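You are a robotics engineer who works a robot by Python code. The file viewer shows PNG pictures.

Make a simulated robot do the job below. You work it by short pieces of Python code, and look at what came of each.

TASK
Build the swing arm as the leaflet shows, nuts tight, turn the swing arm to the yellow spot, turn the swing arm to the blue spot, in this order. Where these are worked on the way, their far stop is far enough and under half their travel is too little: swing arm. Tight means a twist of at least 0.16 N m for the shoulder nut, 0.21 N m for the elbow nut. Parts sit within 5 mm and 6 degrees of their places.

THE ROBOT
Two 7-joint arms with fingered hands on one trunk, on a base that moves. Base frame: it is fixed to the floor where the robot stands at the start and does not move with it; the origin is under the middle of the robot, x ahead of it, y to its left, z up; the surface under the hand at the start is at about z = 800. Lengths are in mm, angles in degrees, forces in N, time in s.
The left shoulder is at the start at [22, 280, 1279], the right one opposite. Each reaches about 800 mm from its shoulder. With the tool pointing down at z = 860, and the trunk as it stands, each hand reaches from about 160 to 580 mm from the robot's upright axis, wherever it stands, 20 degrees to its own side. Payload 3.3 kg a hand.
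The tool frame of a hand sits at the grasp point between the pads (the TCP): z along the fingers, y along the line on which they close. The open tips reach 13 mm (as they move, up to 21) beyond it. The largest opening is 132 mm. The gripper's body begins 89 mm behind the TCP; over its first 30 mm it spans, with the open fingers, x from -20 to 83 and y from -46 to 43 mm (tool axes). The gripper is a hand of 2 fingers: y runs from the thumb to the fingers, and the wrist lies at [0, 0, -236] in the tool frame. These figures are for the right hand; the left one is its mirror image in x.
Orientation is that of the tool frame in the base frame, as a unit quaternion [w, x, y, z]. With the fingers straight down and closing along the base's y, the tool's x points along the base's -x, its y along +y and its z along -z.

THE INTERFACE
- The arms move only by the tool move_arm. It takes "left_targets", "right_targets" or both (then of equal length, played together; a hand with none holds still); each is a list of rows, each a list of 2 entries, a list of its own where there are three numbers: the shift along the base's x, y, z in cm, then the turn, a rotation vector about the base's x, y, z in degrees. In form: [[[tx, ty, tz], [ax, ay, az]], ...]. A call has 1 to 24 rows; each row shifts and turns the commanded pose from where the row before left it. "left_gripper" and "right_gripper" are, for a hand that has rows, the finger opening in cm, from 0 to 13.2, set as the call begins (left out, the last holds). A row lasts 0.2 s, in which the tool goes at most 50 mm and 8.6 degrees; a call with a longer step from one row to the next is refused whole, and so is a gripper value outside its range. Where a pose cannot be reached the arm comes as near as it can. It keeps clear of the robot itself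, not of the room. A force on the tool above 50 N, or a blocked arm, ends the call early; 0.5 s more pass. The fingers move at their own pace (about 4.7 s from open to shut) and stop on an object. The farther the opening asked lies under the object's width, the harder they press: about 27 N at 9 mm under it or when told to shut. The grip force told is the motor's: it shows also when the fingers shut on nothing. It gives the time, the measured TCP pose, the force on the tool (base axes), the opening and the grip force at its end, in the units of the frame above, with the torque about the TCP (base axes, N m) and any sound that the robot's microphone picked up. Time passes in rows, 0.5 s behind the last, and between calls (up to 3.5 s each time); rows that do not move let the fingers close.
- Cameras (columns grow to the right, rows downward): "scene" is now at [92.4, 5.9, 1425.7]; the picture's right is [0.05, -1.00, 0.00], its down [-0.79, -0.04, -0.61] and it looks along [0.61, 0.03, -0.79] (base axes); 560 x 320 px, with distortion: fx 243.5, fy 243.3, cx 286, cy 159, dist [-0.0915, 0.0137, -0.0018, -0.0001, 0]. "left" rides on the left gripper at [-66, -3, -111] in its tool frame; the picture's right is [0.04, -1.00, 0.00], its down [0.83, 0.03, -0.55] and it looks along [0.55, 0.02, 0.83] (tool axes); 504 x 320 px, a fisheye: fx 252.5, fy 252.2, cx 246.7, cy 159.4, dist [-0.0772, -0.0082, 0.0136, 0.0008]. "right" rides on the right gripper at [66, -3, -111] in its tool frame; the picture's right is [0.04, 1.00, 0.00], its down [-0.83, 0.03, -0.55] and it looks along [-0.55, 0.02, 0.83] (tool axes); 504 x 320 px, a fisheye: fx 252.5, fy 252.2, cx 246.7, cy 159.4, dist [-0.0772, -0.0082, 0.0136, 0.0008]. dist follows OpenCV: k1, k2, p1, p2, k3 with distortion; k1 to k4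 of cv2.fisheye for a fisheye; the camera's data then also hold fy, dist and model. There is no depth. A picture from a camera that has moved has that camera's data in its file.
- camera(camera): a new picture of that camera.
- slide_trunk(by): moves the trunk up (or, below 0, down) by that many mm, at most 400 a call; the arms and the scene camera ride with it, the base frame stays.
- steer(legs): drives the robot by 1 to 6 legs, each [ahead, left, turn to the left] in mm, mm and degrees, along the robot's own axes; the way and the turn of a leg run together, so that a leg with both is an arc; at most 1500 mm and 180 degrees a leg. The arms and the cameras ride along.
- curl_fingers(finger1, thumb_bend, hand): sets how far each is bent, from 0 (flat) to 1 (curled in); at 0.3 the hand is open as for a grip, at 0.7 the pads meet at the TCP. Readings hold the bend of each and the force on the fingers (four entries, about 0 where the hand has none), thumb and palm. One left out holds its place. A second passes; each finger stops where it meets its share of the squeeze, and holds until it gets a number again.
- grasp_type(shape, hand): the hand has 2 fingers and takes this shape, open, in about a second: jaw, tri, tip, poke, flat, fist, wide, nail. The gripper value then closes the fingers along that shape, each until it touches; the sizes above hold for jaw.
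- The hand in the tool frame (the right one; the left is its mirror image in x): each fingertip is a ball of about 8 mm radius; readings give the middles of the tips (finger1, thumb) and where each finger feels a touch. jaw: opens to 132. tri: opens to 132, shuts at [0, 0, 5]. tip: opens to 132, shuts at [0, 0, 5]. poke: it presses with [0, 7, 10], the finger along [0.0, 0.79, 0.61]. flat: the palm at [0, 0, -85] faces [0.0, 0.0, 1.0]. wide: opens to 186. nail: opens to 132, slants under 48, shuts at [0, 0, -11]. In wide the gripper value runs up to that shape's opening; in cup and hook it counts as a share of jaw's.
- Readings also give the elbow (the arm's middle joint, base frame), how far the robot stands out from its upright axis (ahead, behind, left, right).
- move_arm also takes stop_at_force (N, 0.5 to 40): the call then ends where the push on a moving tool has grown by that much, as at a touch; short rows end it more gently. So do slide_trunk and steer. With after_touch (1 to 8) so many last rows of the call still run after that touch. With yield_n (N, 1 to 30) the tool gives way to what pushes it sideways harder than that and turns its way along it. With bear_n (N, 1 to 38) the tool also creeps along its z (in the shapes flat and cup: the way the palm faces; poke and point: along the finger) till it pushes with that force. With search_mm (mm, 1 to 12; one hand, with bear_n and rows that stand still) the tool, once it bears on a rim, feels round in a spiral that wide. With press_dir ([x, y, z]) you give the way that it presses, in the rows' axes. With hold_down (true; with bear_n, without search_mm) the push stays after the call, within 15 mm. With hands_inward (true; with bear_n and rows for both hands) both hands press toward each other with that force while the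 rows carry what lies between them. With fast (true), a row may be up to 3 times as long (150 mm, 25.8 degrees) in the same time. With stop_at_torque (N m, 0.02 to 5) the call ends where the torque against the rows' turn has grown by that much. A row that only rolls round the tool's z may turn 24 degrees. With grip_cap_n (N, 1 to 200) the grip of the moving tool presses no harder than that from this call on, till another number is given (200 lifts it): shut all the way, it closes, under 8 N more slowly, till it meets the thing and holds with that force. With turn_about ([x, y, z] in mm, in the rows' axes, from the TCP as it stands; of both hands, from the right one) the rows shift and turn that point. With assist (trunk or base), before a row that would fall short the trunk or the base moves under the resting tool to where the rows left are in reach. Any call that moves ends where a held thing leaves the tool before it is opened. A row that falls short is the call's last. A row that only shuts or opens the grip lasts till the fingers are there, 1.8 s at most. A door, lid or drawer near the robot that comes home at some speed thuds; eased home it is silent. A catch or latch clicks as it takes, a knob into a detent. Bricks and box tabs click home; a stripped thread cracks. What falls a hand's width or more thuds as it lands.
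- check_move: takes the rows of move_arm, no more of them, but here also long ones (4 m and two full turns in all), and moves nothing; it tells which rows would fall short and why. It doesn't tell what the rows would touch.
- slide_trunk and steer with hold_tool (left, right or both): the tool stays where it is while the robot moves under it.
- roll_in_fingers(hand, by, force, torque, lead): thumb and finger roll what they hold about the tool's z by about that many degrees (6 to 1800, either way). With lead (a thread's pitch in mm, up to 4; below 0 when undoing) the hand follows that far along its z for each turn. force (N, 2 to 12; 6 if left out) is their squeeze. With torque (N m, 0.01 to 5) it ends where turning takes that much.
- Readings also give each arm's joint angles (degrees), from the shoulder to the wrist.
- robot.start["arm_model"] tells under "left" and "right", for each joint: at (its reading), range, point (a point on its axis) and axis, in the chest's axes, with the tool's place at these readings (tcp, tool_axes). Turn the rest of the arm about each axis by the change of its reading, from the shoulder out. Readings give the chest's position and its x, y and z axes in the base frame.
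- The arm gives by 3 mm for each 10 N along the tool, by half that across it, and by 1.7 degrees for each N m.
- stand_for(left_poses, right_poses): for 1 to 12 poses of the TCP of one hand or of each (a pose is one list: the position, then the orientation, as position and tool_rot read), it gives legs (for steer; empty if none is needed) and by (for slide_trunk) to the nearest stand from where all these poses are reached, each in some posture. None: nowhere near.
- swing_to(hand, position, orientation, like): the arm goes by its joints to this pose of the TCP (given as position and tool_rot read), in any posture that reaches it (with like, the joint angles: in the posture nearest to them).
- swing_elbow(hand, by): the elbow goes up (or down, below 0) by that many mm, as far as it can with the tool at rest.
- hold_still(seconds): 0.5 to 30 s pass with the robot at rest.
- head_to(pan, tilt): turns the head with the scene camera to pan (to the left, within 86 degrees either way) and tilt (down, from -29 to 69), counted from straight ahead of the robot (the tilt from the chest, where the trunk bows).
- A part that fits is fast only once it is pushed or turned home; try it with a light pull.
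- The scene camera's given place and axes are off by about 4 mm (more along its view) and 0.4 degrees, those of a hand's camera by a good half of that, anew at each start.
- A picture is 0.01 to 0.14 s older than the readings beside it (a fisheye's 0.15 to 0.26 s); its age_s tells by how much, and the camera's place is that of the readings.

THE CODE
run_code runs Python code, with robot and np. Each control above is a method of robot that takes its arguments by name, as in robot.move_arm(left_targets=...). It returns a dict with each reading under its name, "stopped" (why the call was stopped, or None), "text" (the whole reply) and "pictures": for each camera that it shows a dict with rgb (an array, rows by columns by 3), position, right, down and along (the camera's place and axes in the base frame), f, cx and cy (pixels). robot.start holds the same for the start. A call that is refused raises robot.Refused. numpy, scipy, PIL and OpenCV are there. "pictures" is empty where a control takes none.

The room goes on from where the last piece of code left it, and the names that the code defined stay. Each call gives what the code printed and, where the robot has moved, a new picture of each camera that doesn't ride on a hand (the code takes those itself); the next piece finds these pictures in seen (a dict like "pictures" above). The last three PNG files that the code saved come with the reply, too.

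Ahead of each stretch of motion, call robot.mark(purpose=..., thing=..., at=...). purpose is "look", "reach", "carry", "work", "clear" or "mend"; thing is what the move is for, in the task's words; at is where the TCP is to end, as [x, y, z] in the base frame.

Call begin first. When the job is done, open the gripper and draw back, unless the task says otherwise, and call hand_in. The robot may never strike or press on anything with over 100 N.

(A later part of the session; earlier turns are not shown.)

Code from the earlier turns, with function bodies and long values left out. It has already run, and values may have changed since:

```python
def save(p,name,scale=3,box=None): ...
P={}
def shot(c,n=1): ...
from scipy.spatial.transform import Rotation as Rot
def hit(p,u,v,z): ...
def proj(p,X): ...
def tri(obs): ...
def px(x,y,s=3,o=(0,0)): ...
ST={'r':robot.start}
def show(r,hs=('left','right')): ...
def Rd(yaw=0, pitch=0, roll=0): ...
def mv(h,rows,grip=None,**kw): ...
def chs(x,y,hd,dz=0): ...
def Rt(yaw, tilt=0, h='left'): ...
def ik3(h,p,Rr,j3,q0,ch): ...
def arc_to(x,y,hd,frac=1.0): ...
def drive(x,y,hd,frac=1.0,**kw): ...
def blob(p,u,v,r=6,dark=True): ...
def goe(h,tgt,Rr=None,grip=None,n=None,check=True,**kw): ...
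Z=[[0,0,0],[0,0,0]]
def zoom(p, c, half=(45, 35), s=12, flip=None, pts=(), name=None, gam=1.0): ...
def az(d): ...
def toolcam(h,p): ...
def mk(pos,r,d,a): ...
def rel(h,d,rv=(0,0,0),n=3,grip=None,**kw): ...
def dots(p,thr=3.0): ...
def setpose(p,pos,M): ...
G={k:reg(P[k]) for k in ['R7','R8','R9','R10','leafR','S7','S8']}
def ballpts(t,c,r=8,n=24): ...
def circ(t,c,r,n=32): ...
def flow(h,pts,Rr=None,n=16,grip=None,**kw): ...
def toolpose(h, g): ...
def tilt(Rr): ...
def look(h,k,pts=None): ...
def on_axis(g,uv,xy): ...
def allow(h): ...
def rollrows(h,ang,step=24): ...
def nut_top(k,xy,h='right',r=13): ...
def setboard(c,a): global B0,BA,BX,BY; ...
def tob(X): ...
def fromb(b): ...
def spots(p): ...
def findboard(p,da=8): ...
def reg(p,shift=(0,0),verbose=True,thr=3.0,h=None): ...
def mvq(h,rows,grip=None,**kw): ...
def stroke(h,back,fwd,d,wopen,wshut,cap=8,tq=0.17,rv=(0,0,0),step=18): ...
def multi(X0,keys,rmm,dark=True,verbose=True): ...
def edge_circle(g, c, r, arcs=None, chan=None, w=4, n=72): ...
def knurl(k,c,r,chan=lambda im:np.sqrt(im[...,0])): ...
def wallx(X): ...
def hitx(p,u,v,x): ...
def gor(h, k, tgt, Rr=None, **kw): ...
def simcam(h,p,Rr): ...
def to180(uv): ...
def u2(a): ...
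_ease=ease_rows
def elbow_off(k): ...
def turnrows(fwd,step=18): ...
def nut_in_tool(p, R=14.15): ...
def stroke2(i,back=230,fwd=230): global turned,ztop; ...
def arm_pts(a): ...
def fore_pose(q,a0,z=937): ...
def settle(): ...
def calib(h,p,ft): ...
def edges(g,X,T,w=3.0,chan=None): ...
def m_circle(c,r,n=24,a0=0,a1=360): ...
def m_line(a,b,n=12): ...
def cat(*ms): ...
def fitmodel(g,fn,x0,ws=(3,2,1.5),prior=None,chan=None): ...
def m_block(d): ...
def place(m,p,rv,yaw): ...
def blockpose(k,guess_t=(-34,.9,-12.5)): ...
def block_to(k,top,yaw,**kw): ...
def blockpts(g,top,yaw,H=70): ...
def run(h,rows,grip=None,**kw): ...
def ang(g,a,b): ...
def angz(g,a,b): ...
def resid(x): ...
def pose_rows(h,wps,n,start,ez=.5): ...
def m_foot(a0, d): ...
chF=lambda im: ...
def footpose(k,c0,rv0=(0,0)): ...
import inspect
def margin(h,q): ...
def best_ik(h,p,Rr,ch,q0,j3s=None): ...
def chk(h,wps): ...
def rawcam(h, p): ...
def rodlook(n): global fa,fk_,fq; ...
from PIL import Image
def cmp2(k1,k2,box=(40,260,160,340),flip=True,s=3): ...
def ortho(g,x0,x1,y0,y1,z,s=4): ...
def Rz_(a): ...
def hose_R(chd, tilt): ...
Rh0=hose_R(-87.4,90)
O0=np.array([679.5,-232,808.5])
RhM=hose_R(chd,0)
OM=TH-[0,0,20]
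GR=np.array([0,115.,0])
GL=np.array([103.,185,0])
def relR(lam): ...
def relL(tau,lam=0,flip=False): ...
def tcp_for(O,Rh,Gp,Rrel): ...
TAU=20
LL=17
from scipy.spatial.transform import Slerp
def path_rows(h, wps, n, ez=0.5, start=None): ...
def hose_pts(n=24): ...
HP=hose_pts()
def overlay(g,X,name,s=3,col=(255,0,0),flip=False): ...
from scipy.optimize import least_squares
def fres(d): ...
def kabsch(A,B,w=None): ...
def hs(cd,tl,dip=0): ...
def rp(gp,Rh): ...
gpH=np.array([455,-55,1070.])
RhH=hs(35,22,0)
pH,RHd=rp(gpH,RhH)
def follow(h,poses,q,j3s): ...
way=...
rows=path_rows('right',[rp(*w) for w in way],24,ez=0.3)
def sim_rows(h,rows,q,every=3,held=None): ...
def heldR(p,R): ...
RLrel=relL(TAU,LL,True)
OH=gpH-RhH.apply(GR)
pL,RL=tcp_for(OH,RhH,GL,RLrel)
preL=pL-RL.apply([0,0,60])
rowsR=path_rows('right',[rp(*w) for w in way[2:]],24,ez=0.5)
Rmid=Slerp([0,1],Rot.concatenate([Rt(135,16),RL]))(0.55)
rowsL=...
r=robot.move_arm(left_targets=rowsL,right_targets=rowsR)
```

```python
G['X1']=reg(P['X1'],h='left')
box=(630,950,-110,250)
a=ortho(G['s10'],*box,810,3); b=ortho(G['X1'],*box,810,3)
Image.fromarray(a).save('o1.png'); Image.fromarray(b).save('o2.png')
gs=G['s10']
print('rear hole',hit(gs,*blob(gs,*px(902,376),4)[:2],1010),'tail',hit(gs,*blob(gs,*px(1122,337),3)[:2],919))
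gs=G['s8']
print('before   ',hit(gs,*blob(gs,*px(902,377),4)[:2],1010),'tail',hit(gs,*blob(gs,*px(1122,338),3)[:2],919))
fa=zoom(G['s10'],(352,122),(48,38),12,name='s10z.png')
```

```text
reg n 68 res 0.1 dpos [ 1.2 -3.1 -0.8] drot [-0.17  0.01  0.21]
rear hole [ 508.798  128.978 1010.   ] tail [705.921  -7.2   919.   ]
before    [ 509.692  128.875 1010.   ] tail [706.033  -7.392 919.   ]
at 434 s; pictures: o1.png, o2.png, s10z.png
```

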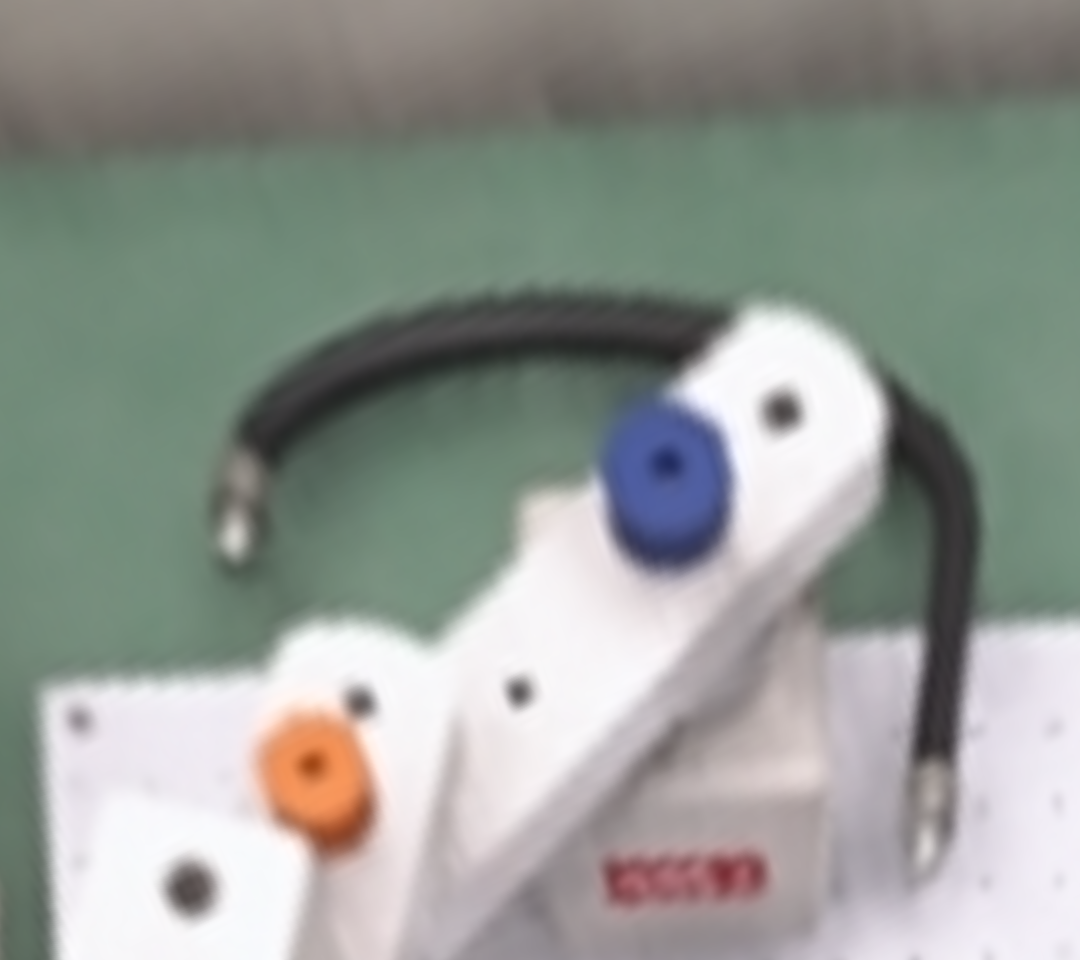

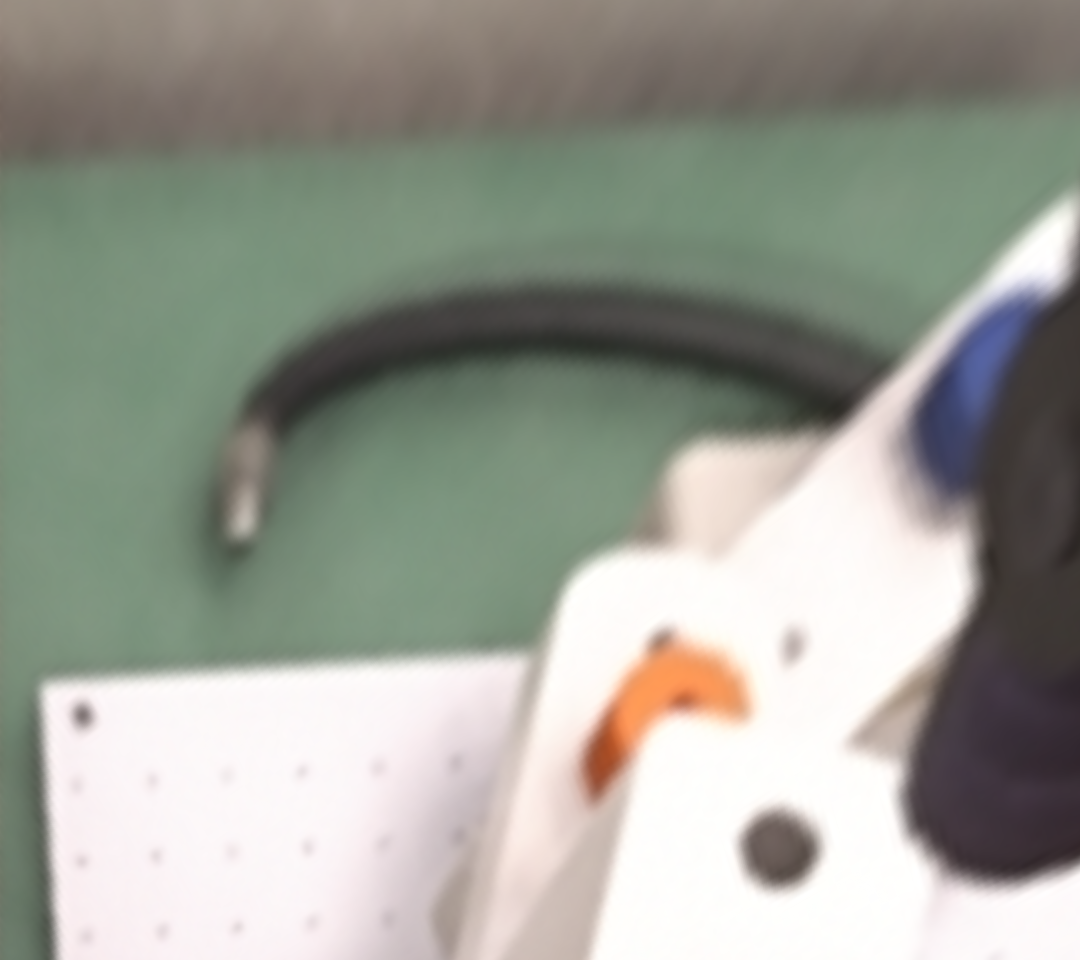

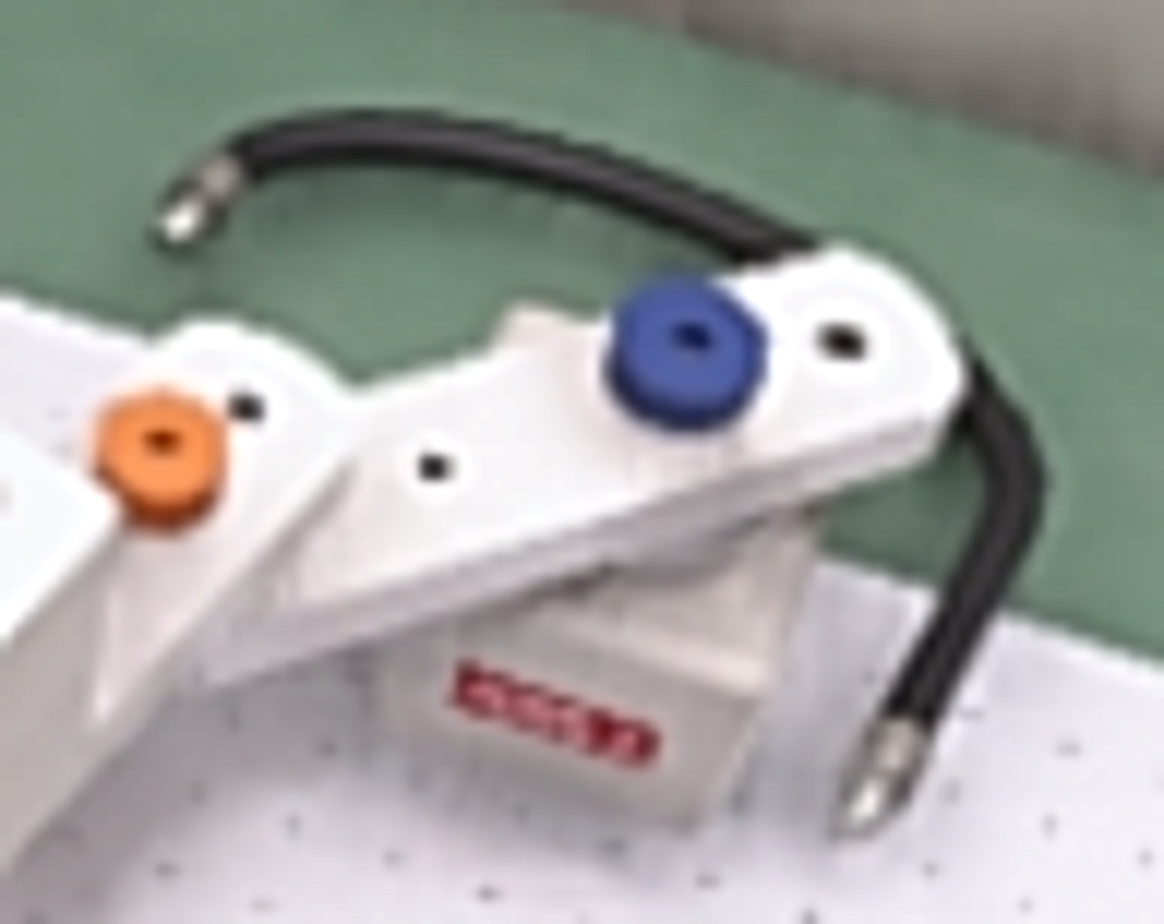

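```python
from scipy.ndimage import map_coordinates, gaussian_filter
def hose_model(a=119.3,u0=129.,b=57.,n=40):
    t=np.linspace(0.03,np.pi-0.12,n)
    arch=np.c_[a*(1-np.cos(t)),u0+b*np.sin(t),0*t]; Ta=np.c_[a*np.sin(t),b*np.cos(t),0*t]
    leg=np.c_[np.zeros(10),np.linspace(45,u0-4,10),np.zeros(10)]; Tl=np.tile([0,1.,0],(10,1))
    X=np.vstack([leg,arch]); T=np.vstack([Tl,Ta]); return X,T/np.linalg.norm(T,axis=1)[:,None]
def band(g,X,T,w=4,rad=7.5,minc=25):
    gray=g['rgb'].astype(float)[...,1]
    uv=proj(g,X); t=proj(g,X+T)-uv; t/=np.linalg.norm(t,axis=1)[:,None]+1e-9; nn=np.c_[-t[:,1],t[:,0]]
    V=X-np.array(g['position']); S=np.cross(T,V); S/=np.linalg.norm(S,axis=1)[:,None]
    hw=np.abs(((proj(g,X+rad*S)-uv)*nn).sum(1)); out=[]
    for i in range(len(X)):
        if not(3<uv[i,0]<gray.shape[1]-3 and 3<uv[i,1]<gray.shape[0]-3): continue
        s=np.arange(-hw[i]-w-2,hw[i]+w+2,0.1); pr=map_coordinates(gray,[uv[i,1]+s*nn[i,1],uv[i,0]+s*nn[i,0]],order=3,mode='nearest',prefilter=False)
        d=np.gradient(pr,s); o=np.arange(-w,w,0.1)
        sc=np.minimum(-np.interp(o-hw[i],s,d),np.interp(o+hw[i],s,d)); o0=o[sc.argmax()]
        m1=np.abs(s-(o0-hw[i]))<max(1,0.12*hw[i]); m2=np.abs(s-(o0+hw[i]))<max(1,0.12*hw[i])
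        e1=s[m1][d[m1].argmin()]; e2=s[m2][d[m2].argmax()]
        inside=pr[(s>e1+0.5)&(s<e2-0.5)].mean() if e2-e1>1.2 else 999; outs=min(np.interp(e1-1.5,s,pr),np.interp(e2+1.5,s,pr))
        if outs-inside>minc and inside<95: out.append((i,uv[i]+nn[i]*(e1+e2)/2,nn[i],(e2-e1)/2/hw[i]))
    return out
def fit_hose(gs,O,Rh,extra=(),shape=False,ws=(5,3,2),prior=0.01,sh0=None,verbose=True):
    sh0=HS if sh0 is None else sh0
    x=np.r_[np.zeros(6),sh0]; C0=np.array([110,140,0.]); c0=O+Rh.apply(C0)
    def pose_(x):
        R=Rot.from_rotvec(np.radians(x[3:6]))*Rh; return c0+x[:3]-R.apply(C0),R
    for w in ws:
        O_,R_=pose_(x); X,T=hose_model(*x[6:]); obs=[band(g,O_+R_.apply(X),R_.apply(T),w) for g in gs]
        def f(x):
            O_,R_=pose_(x); X,_=hose_model(*x[6:]); Xw=O_+R_.apply(X); r=[]
            for g,ob in zip(gs,obs):
                if ob:
                    uv=proj(g,Xw[[o[0] for o in ob]]); r.append(((uv-np.array([o[1] for o in ob]))*np.array([o[2] for o in ob])).sum(1))
            for g,Xm,uv in extra: r.append(2*(proj(g,O_+R_.apply(np.array(Xm,float)))[0]-uv))
            r.append(prior*x[:6]); r.append((0.05 if shape else 100)*(x[6:]-sh0))
            return np.concatenate(r)
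        s=least_squares(f,x,loss='soft_l1',f_scale=0.4); x=s.x
    O_,R_=pose_(x); M=R_.as_matrix()
    if verbose: print('n',[len(o) for o in obs],'res',np.median(np.abs(s.fun)).round(2),'rad',[np.round(7.5*np.median([o[3] for o in ob]),2) for ob in obs if ob],'shape',x[6:].round(1),'\n  long tip',O_.round(1),'short tip',(O_+R_.apply([2*x[6],91,0])).round(1),'apex',(O_+R_.apply([x[6],x[7]+x[8],0])).round(1),'c',M[:,0].round(3),'u',M[:,1].round(3))
    return O_,R_,x[6:]
HS=np.array([119.3,129,57.])
o_,r_,sh_=fit_hose([G['a2'],G['Q1'],G['s7'],G['W1']],O0,Rh0,extra=[(G['a2'],(0,0,0),px(489,299))],shape=True)
O2,Rh2=kabsch([(0,0,0),(238.6,91,0),(119,186,0)],[(645,-58,827),(763,172,812),(843,55,809)])
O2,Rh2,sh2=fit_hose([G['s10'],G['X1']],O2,Rh2,extra=[(G['s10'],(0,0,0),fa(850,825)),(G['s10'],(238.6,91,0),fa(170,237))],shape=True)
overlay(G['s10'],O2+Rh2.apply(HP),'ov1.png')
```

```text
n [45, 31, 49, 25] res 0.13 rad [np.float64(7.96), np.float64(7.96), np.float64(7.94), np.float64(8.38)] shape [117.5 122.5  65.5] 
  long tip [ 677.9 -232.6  811.7] short tip [ 781.5 -462.2  810.7] apex [ 871.9 -339.7  807.5] c [ 0.054 -0.999  0.006] u [ 0.998  0.054 -0.025]
n [40, 25] res 0.22 rad [np.float64(7.96), np.float64(8.0)] shape [119.7 118.8  67. ] 
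  long tip [646.5 -54.8 827.3] short tip [762.6 173.1 812.5] apex [843.5  43.7 808.5] c [ 0.108  0.994 -0.031] u [ 0.991 -0.111 -0.081]
at 434 s; pictures: ov1.png
```

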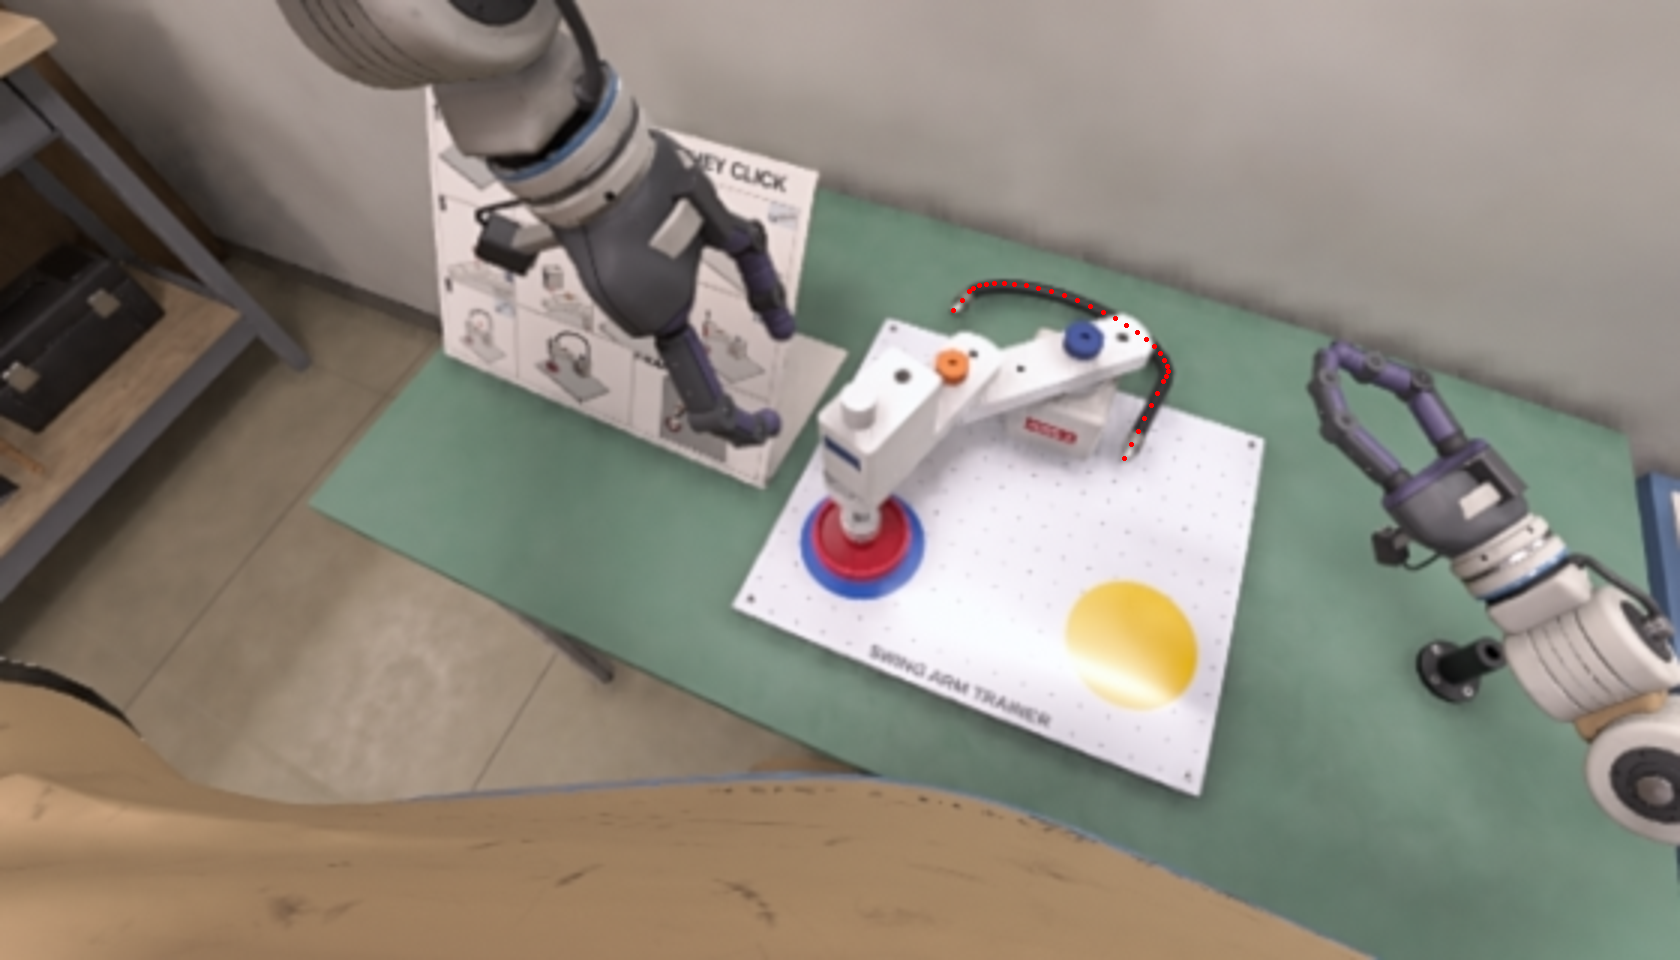

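```python
HS=np.array([119.2,121,66.])
def hose_pts(n=24):
    t=np.linspace(0,np.pi-0.1,n); a,u0,b=HS
    return np.vstack([np.c_[np.zeros(7),np.linspace(0,114,7),np.zeros(7)],np.c_[a*(1-np.cos(t)),u0+b*np.sin(t),0*t],[[2*a,111,0],[2*a,91,0]]])
HP=hose_pts()
GA=np.array([100.,186.1,0]); pa=O2+Rh2.apply(GA); print(pa)
def wq(R): q=R.as_quat(); return [float(q[3]),float(q[0]),float(q[1]),float(q[2])]
Rp=Rd(82.5)
s=robot.stand_for(right_poses=[[float(v) for v in pa]+wq(Rp)]); print(s['text'])
for base in [(138,40,50,12),(138,60,60,12),(138,80,50,-60),(138,100,40,-100),(135,150,45,12),(135,120,45,-50),(135,200,35,-50),(135,200,30,-120)]:
    s=''
    for lam in (0,10):
        q,e=best_ik('right',pa,Rt(82.5,lam,'right'),chs(*base),np.array([80,50,-110,60,-60,10,0.]),[-135,-115,-95]); s+=f' | {q.astype(int)} e{e:.0f}'
    Rrel=Rh2.inv()*Rp
    q,e=best_ik('right',OM+[0,0,30]+RhM.apply(GA),RhM*Rrel,chs(*base),np.array([45,60,-100,110,40,0,-20.]),[-120,-100,-80]); s+=f' || mount {q.astype(int)} e{e:.0f}'
    print(base,s)
```

```text
[841.658  24.029 809.054]
legs: [[75.0, 75.0, 0.0], [0.0, 0.0, 30.0]]
by: -200.0
(138, 40, 50, 12)  | [  69   29 -147   13  -33   51   -9] e2 | [  67   37 -117   16  -46   37  -33] e0 || mount [ -13   81  -77  143   84    9 -151] e0
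(138, 60, 60, 12)  | [  70   59 -115   43  -51   21  -28] e0 | [ 58  69 -95  51 -46  18 -33] e0 || mount [  42  107 -147  144   84   21 -134] e40
(138, 80, 50, -60)  | [  81   45 -115   30  -67   23  -41] e0 | [  84   59 -115   50  -55   22  -33] e0 || mount [ 106  147 -141  144   12   17 -130] e22
(138, 100, 40, -100)  | [  87   26 -147   21  -55   51  -28] e3 | [  86   34 -124   21  -63   39  -44] e0 || mount [ 120  135 -132  144   -1    7 -117] e23
(135, 150, 45, 12)  | [  67   34 -146   12  -31   53  -17] e1 | [  65   41 -123   15  -40   45  -37] e1 || mount [  51   99 -147  134   84   22 -129] e7
(135, 120, 45, -50)  | [  79   35 -134   19  -57   42  -36] e0 | [  80   49 -115   34  -56   29  -42] e0 || mount [ 107  147 -137  144    7   15 -127] e6
(135, 200, 35, -50)  | [  78   29 -147   16  -43   51  -30] e10 | [  75   33 -146   12  -29   60  -24] e1 || mount [  51  113 -120  136   59   21 -117] e0
(135, 200, 30, -120)  | [  89   24 -147   20  -53   49  -36] e16 | [  87   29 -147   18  -43   58  -33] e7 || mount [ 128  135 -117  141  -20   13 -103] e0
at 434 s; pictures: scene
```

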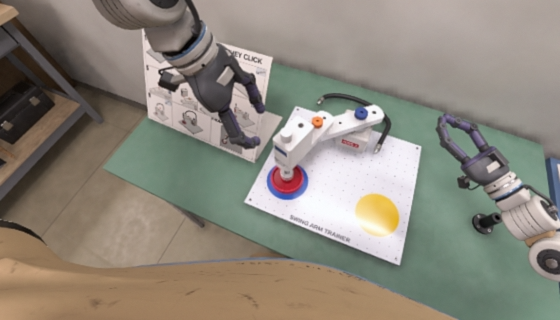

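```python
b0=np.array([126.7,-28.3,0])
for a,b in [((248,108),(1228,555)),((320,335),(1212,380))]:
    X,res=tri([(G['X1'],*px(*a)),(G['a2'],*px(*b))]); print(X,res,Rz_(-16.7).apply(X-b0).round(),np.linalg.norm((X-b0)[:2]).round())
for a in [(398,200),(405,400),(410,20)]: print('edge',hit(G['X1'],*px(*a),801).round())
for a in [(1128,350),(1110,150)]: print('edge',hit(G['a2'],*px(*a),801).round())
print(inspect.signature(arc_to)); print(arc_to(126,70,60))
print(ST['r']['robot x, y, heading'],ST['r']['stands out'])
fq=zoom(G['X1'],(75,70),(75,70),7,name='col.png',flip=False)
```

```text
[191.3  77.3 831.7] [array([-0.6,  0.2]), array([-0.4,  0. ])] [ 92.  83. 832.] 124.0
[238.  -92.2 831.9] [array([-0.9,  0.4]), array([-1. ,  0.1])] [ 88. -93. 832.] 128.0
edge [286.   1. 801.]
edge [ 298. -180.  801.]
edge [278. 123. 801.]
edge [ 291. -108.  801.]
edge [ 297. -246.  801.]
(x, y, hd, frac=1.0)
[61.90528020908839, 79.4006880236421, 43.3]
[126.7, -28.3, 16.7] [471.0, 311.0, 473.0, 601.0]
at 434 s; pictures: col.png
```

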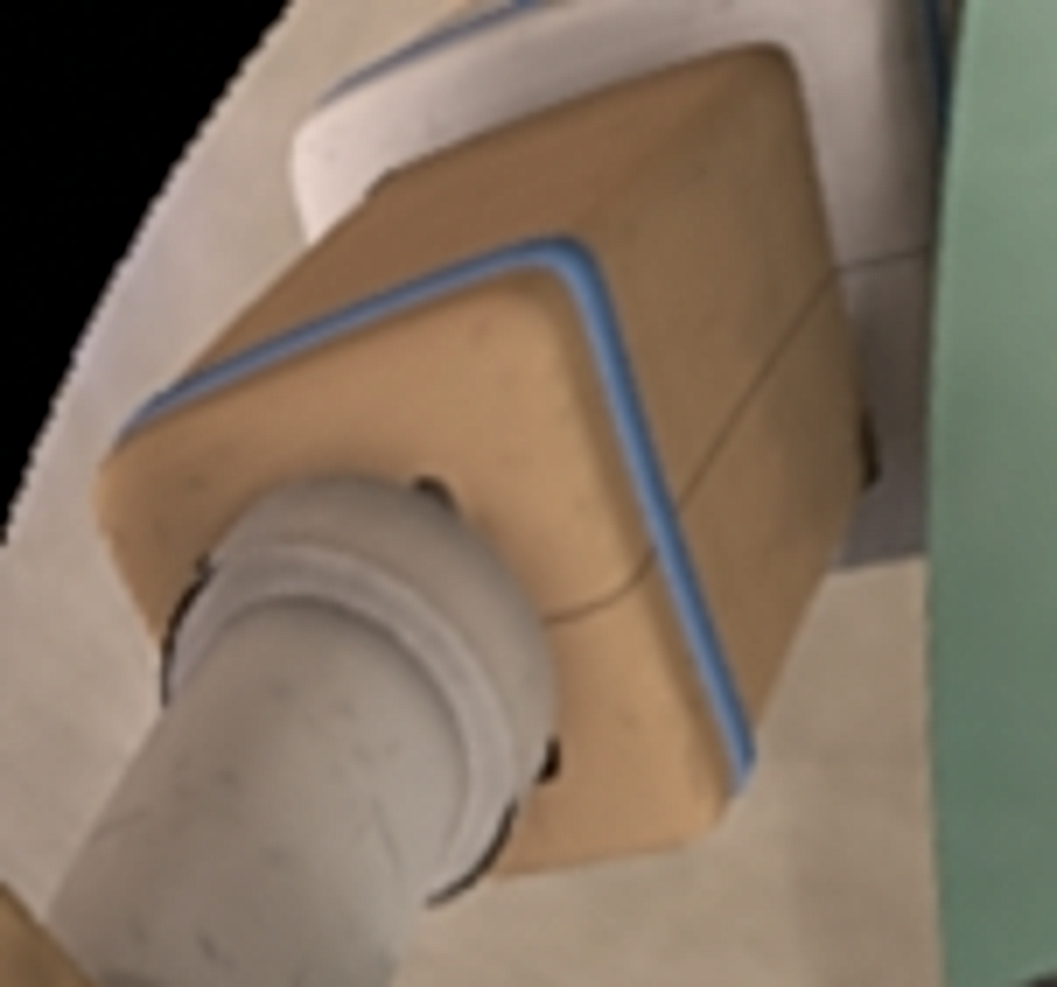

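```python
hold=np.array([705,-135,965.]); Rhold=Rt(70,8,'right')
q=np.array([100,40,-120,60,-60,20,-10.])
for f_ in np.linspace(0,1,5):
    b=(126.7+f_*(124-126.7),-28.3+f_*98.3,16.7+f_*43.3,12)
    print(np.round(b),*best_ik('right',hold,Rhold,chs(*b),q,[-135,-120,-105]))
rows=path_rows('right',[((670,-140,1010),Rt(62,50,'right')),(hold,Rhold)],17,ez=0.5)
sim_rows('right',rows,np.array(ST['r']['right_joint angles']),4)
print(robot.check_move(right_targets=rows)['text'])
```

```text
[127. -28.  17.  12.] [  98.   20. -120.   57.  -62.   23.  -12.] 0.0
[126.  -4.  28.  12.] [ 104.   47. -120.   82.  -63.   12.   -6.] 0.0
[125.  21.  38.  12.] [ 109.   73. -120.   98.  -69.    5.   -7.] 0.0
[125.  45.  49.  12.] [ 103.   99. -105.  106.  -80.   -1.  -14.] 0.0
[124.  70.  60.  12.] [ 99. 123. -97. 109. -84.  -1. -25.] 0.1
right max step mm/deg 7.9 6.1
   3 [ 648. -145. 1031.] [  72   70 -121  111   30    2  -21] 0 elb [ 410. -518. 1238.] wr [ 522. -339. 1082.] 
   7 [ 666. -141. 1014.] [  93   66 -119  109  -10   -1   -8] 0 elb [ 436. -500. 1282.] wr [ 574. -308. 1152.] 
   11 [ 687. -137.  991.] [ 104   46 -121   92  -37    9    0] 0 elb [ 492. -417. 1325.] wr [ 638. -246. 1195.] 
   15 [ 702. -135.  969.] [ 104   23 -129   67  -50   24   -1] 0 elb [ 518. -305. 1335.] wr [ 686. -177. 1200.] 
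every row is in reach
right fingertips at the last pose, as now bent (base frame): [[699.0, -131.0, 961.0], [712.0, -136.0, 961.0]]
at 434 s; pictures: scene
```

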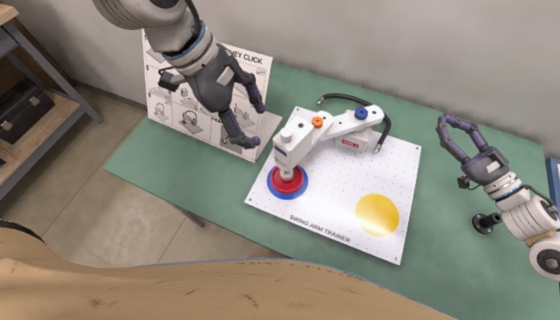

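```python
hold=np.array([705,-135,985.]); Rhold=Rt(70,8,'right')
robot.mark(purpose='mend',thing='hose',at=[841.,24.,805.])
r=robot.grasp_type(shape='nail',hand='right'); show(r,('right',)); print(r['right_fingertips'],r['right_bend'])
rows=path_rows('right',[((670,-140,1018),Rt(62,50,'right')),(hold,Rhold)],17,ez=0.5)
r=run('right',rows,30); print(r['right_fingertips'],r['right_bend'])
r=drive(124,70,60,frac=0.7,hold_tool='right')
print(ST['r']['right_fingertips'],ST['r']['right_bend'])
P['W8']=shot('right',5); save(P['W8'],'W8.png',3)
fq=zoom(P['W8'],(246,160),(80,45),9,name='W8z.png',flip=False,gam=0.7)
```

```text
t 434.5 stopped: None {}
   right [635.0, -149.1, 1039.9] [0.651, -0.302, 0.608, 0.34] F [0.3, 0.6, -0.3] T [0.0, 0.01, 0.03] w 125.0 g 0.1 q [55.3, 63.0, -120.3, 103.0, 60.7, 9.5, -25.2]
[[-0.6, 68.5, 7.3], [-0.8, -73.4, 5.4]] [0.33, 0.32]
right max step mm/deg 6.7 6.1
t 438.6 stopped: None {"right joints allow a turn about the tool's z of": [200.0, -180.0]}
   right [704.4, -132.4, 984.1] [0.059, -0.573, 0.816, 0.043] F [0.0, -0.1, -0.7] T [0.01, 0.0, 0.03] w 30.3 g 0.1 q [105.7, 20.5, -128.6, 64.4, -56.1, 27.8, -4.4]
   leaflet clearance 367 elbow [515.1, -291.1, 1346.7]
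[[-0.7, 23.3, -10.8], [0.4, -24.3, -11.0]] [0.66, 0.5]
t 443.0 stopped: None {'cut short': 'leg 1'}
   left [301.4, 330.1, 1109.4] [0.015, 0.914, -0.363, 0.182] F [-0.1, 0.1, 0.5] T [-0.01, 0.03, 0.04] w 45.5 g 0.0 q [124.2, 31.9, -104.5, 129.3, -55.8, 13.1, 17.3]
   right [706.4, -126.1, 985.5] [0.057, -0.578, 0.813, 0.04] F [-0.2, 0.2, -0.3] T [-0.02, -0.01, 0.03] w 30.4 g 0.1 q [126.1, 83.3, -129.3, 107.3, -77.1, 3.1, -5.1]
   leg [42. 56. 30.] base [134.1, 33.6, 42.6] chest [139.4, 32.7, 1288.3]
[[-0.7, 23.3, -10.8], [0.4, -24.3, -11.0]] [0.66, 0.5]
at 443 s; pictures: scene, W8.png, W8z.png
```

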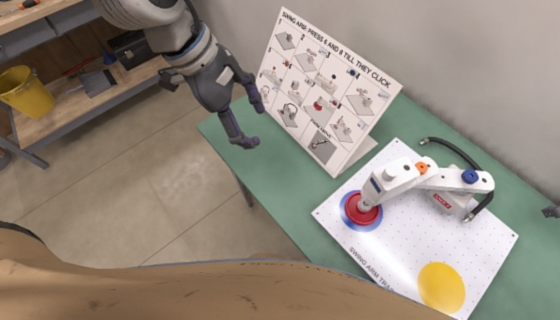

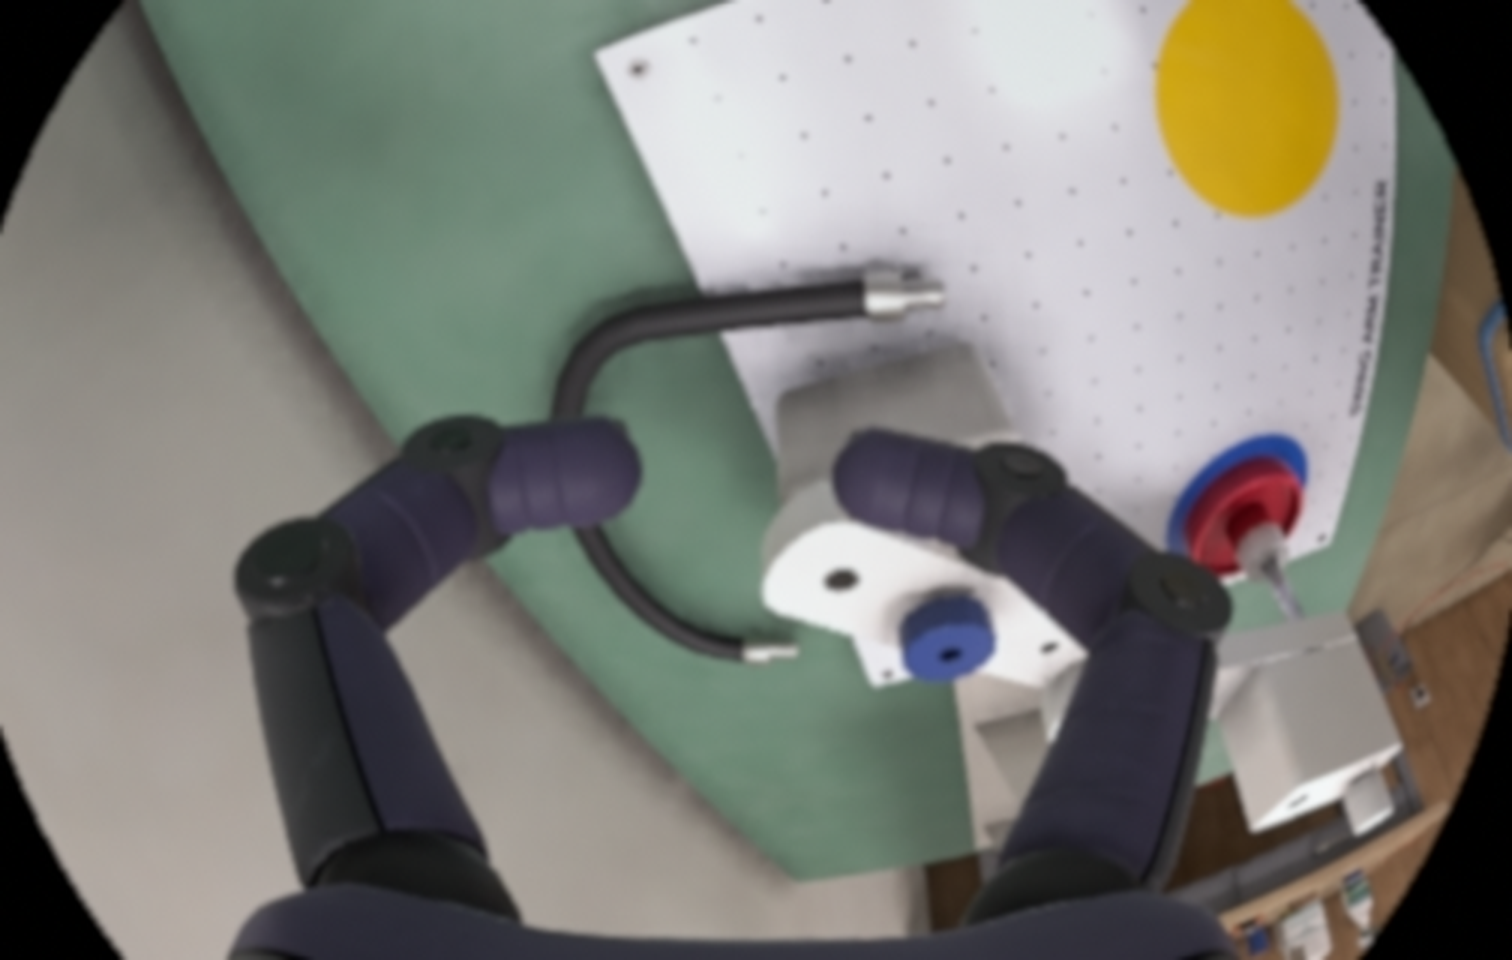

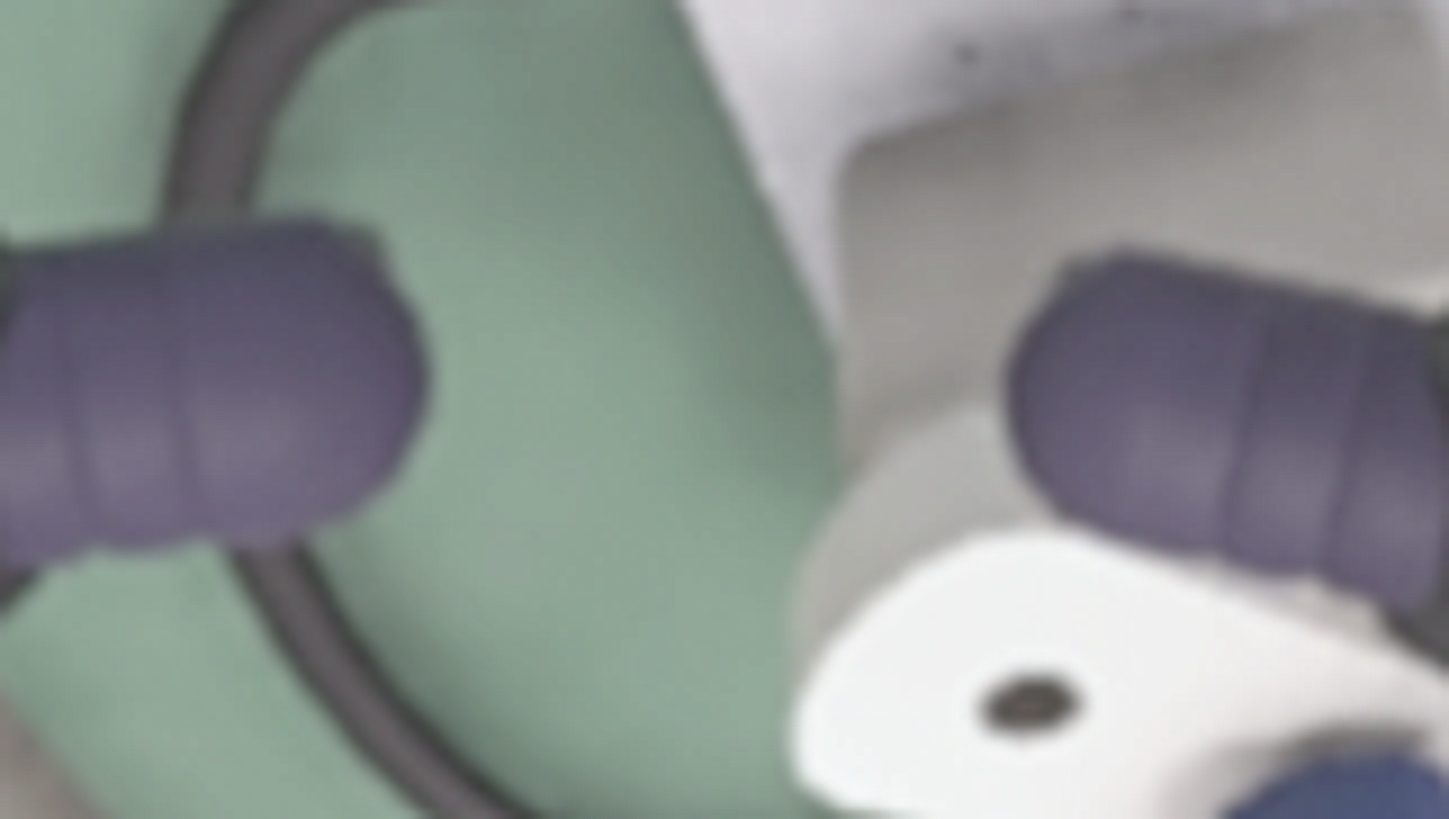

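```python
G['W8']=reg(P['W8'],h='right')
O2,Rh2,sh2=fit_hose([G['s10'],G['X1'],G['W8']],O2,Rh2,extra=[(G['W8'],(0,0,0),px(944,294)),(G['W8'],(238.6,91,0),px(798,652))],shape=True)
fq=zoom(G['W8'],(298,98),(24,14),26,name='pin.png',flip=False)
r=drive(126,70,60)
print(r['text'][-200:])
```

```text
reg n 86 res 0.06 dpos [ 0.  -0.6  0.6] drot [0.2  0.09 0.17]
n [41, 26, 27] res 0.12 rad [np.float64(7.98), np.float64(7.93), np.float64(7.62)] shape [117.7 120.9  67.3] 
  long tip [645.  -55.5 829.4] short tip [758.9 169.4 817.6] apex [843.1  42.4 808.7] c [ 0.102  0.995 -0.01 ] u [ 0.989 -0.102 -0.103]
t 444.5 stopped: None {}
   left [194.0, 403.7, 1109.3] [-0.016, 0.959, -0.217, 0.18] F [0.7, -0.2, 0.4] T [0.02, -0.04, 0.03] w 45.5 g 0.1 q [124.3, 31.8, -104.5, 129.4, -55.8, 13.1, 17.4]
   right [719.4, 91.1, 985.4] [0.05, -0.697, 0.713, 0.048] F [-0.7, -0.8, -0.9] T [0.06, -0.01, -0.02] w 30.4 g 0.0 q [126.2, 83.3, -129.3, 107.3, -77.2, 3.1, -5.1]
   leg [23. 29. 17.] base [126.8, 69.7, 60.4] chest [131.1, 69.8, 1288.3]
]
stands out: [388.0, 301.0, 472.0, 632.0]
chest position: [131.1, 69.8, 1288.3]
chest axes: [[0.4938, 0.8695, -0.0103], [-0.8695, 0.4939, 0.002], [0.0068, 0.008, 0.9999]]
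head pan, tilt: [10.0, 60.0]
at 445 s; pictures: scene, pin.png
```

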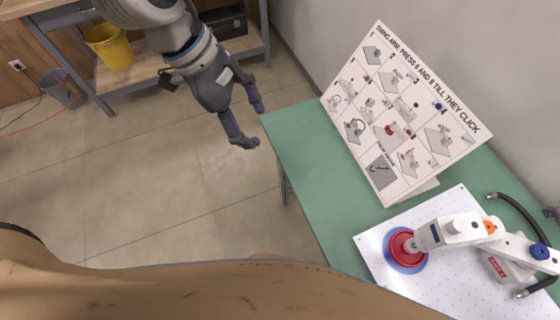

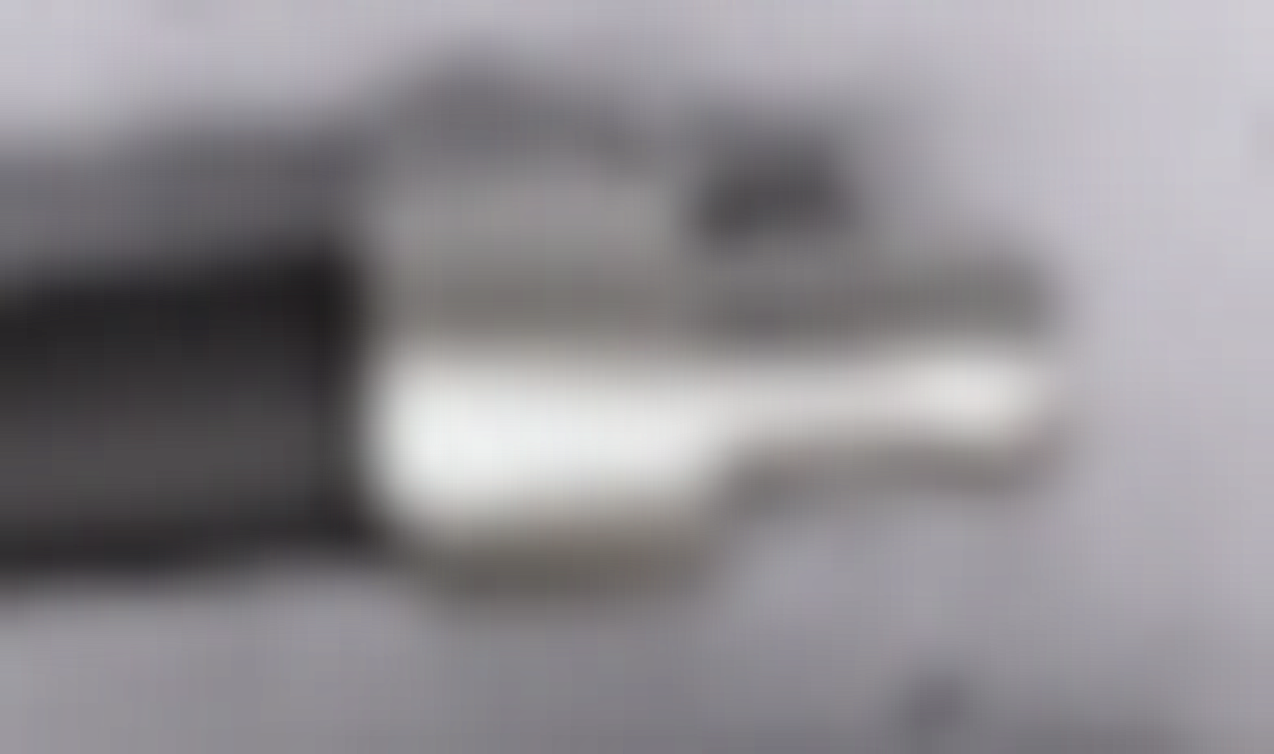

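```python
GA=np.array([100.,187.,0]); pa=O2+Rh2.apply(GA); print(pa)
Rp=Rd(80.5)   # local tangent at c=100 leans about 5 degrees from the chord
a,u0,b=117.7,120.9,67.3; t_=np.arccos(1-100/a); T_=Rh2.apply([a*np.sin(t_),b*np.cos(t_),0]); yawT=np.degrees(np.arctan2(T_[1],T_[0])); print(yawT)
Rp=Rd(yawT)
rows=path_rows('right',[((800,52,955),Rt(83,3,'right')),((838,27,880),Rp),((pa[0],pa[1],833),Rp)],13)
r=run('right',rows,28)
settle()
tp,tR=look('right','W9'); overlay(G['W9'],O2+Rh2.apply(HP),'ov1.png')
```

```text
[840.124  24.918 809.045]
79.22468852613977
right max step mm/deg 23.7 1.6
t 448.2 stopped: None {"right joints allow a turn about the tool's z of": [230.0, -160.0]}
   right [839.6, 26.1, 832.5] [-0.001, -0.638, 0.77, -0.001] F [1.0, -0.6, 0.1] T [0.02, -0.01, 0.06] w 27.6 g 0.0 q [78.5, 63.7, -121.9, 50.6, -51.5, 20.8, -22.9]
   leaflet clearance 251 elbow [669.3, -52.9, 1243.6]
reg n 7 res 0.04 dpos [-0.9  0.8 -2.3] drot [0.17 0.3  0.26]
W9 tool [839.3  27.2 831.5] tilt [-0.31  0.25] yaw 79.47
at 449 s; pictures: scene, ov1.png
```

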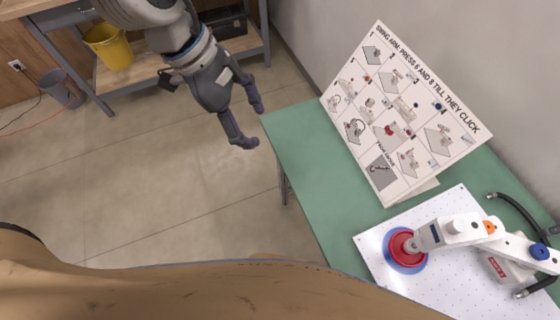

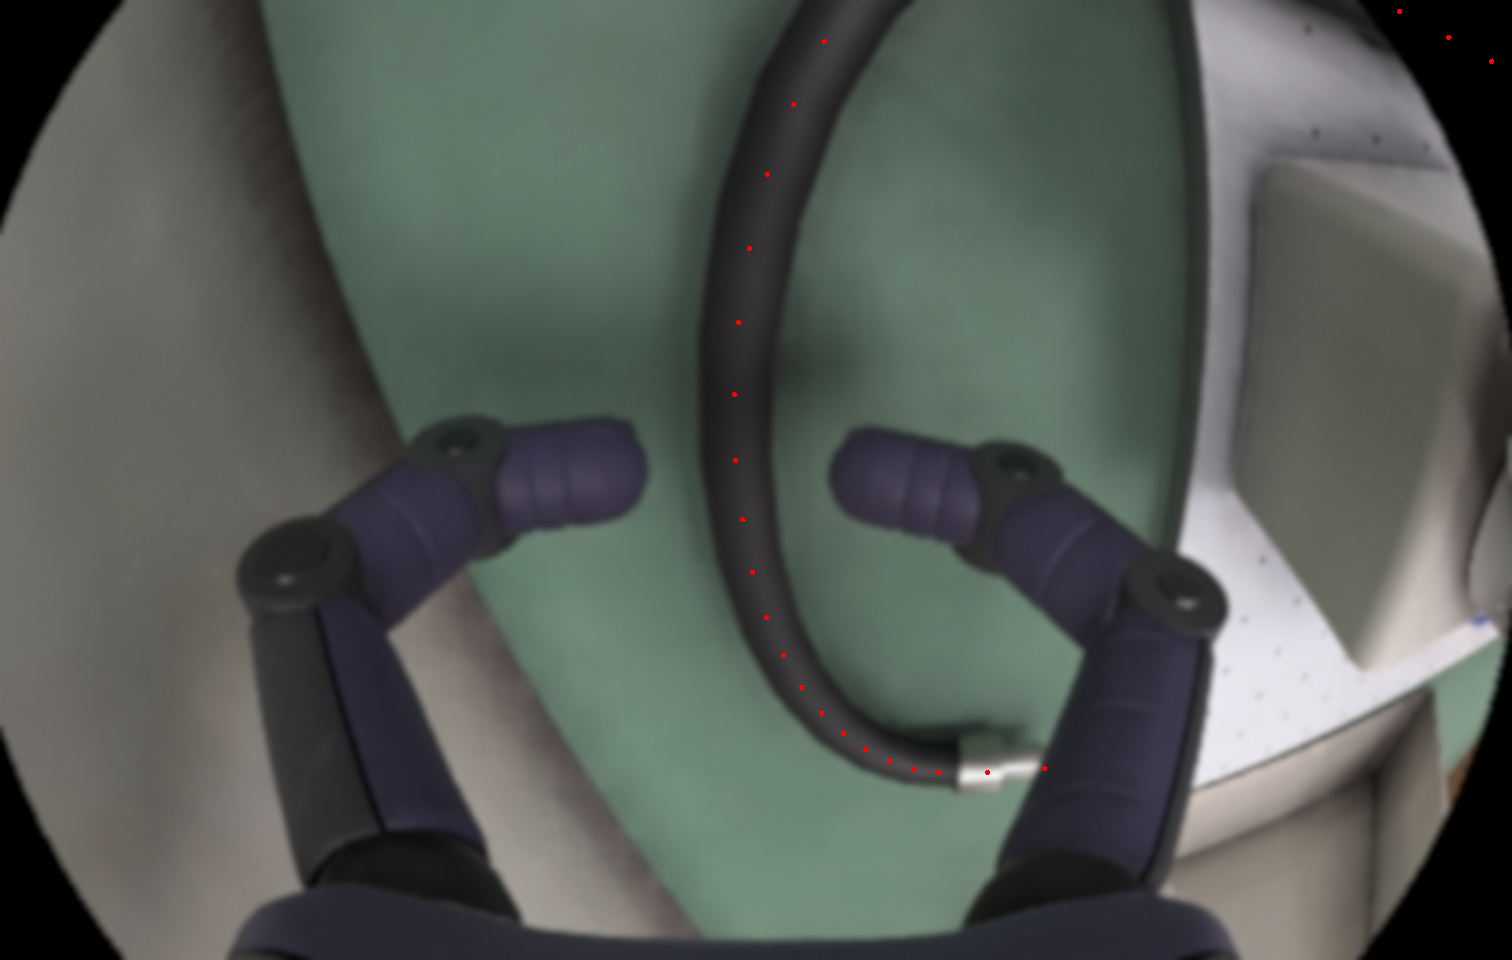

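```python
d=np.array([pa[0]-0.3,pa[1]+1,804.])-tp; print(d)
r=mvq('right',_ease(d,np.zeros(3),5))
r=mv('right',[Z]*6,bear_n=3)
print(r['right_fingertips'],r['right_finger forces'])
tp,tR=look('right','W10'); overlay(G['W10'],O2+Rh2.apply(HP),'ov1.png')
```

```text
[  0.555  -1.282 -27.542]
t 451.5 stopped: None {'left_mean force': [0.01, -0.21, -0.15], 'right_mean force': [0.23, 0.02, 0.08], "right joints allow a turn about the tool's z of": [220.0, -160.0]}
   right [839.6, 24.3, 800.6] [0.0, -0.637, 0.771, 0.0] F [-0.1, -0.8, -0.6] T [-0.01, 0.01, -0.01] w 27.6 g 0.0 q [70.6, 59.2, -121.4, 43.1, -45.7, 24.8, -21.6]
[[1.0, 21.4, -10.5], [-0.1, -23.4, -10.9]] [0.0, 0.1, 0.1, 0.0, 0.0, 0.0]
reg n 11 res 0.07 dpos [ 0.9  0.5 -1.4] drot [0.08 0.45 0.11]
W10 tool [839.9  24.6 800.5] tilt [-0.46  0.01] yaw 79.33
at 452 s; pictures: scene, ov1.png
```

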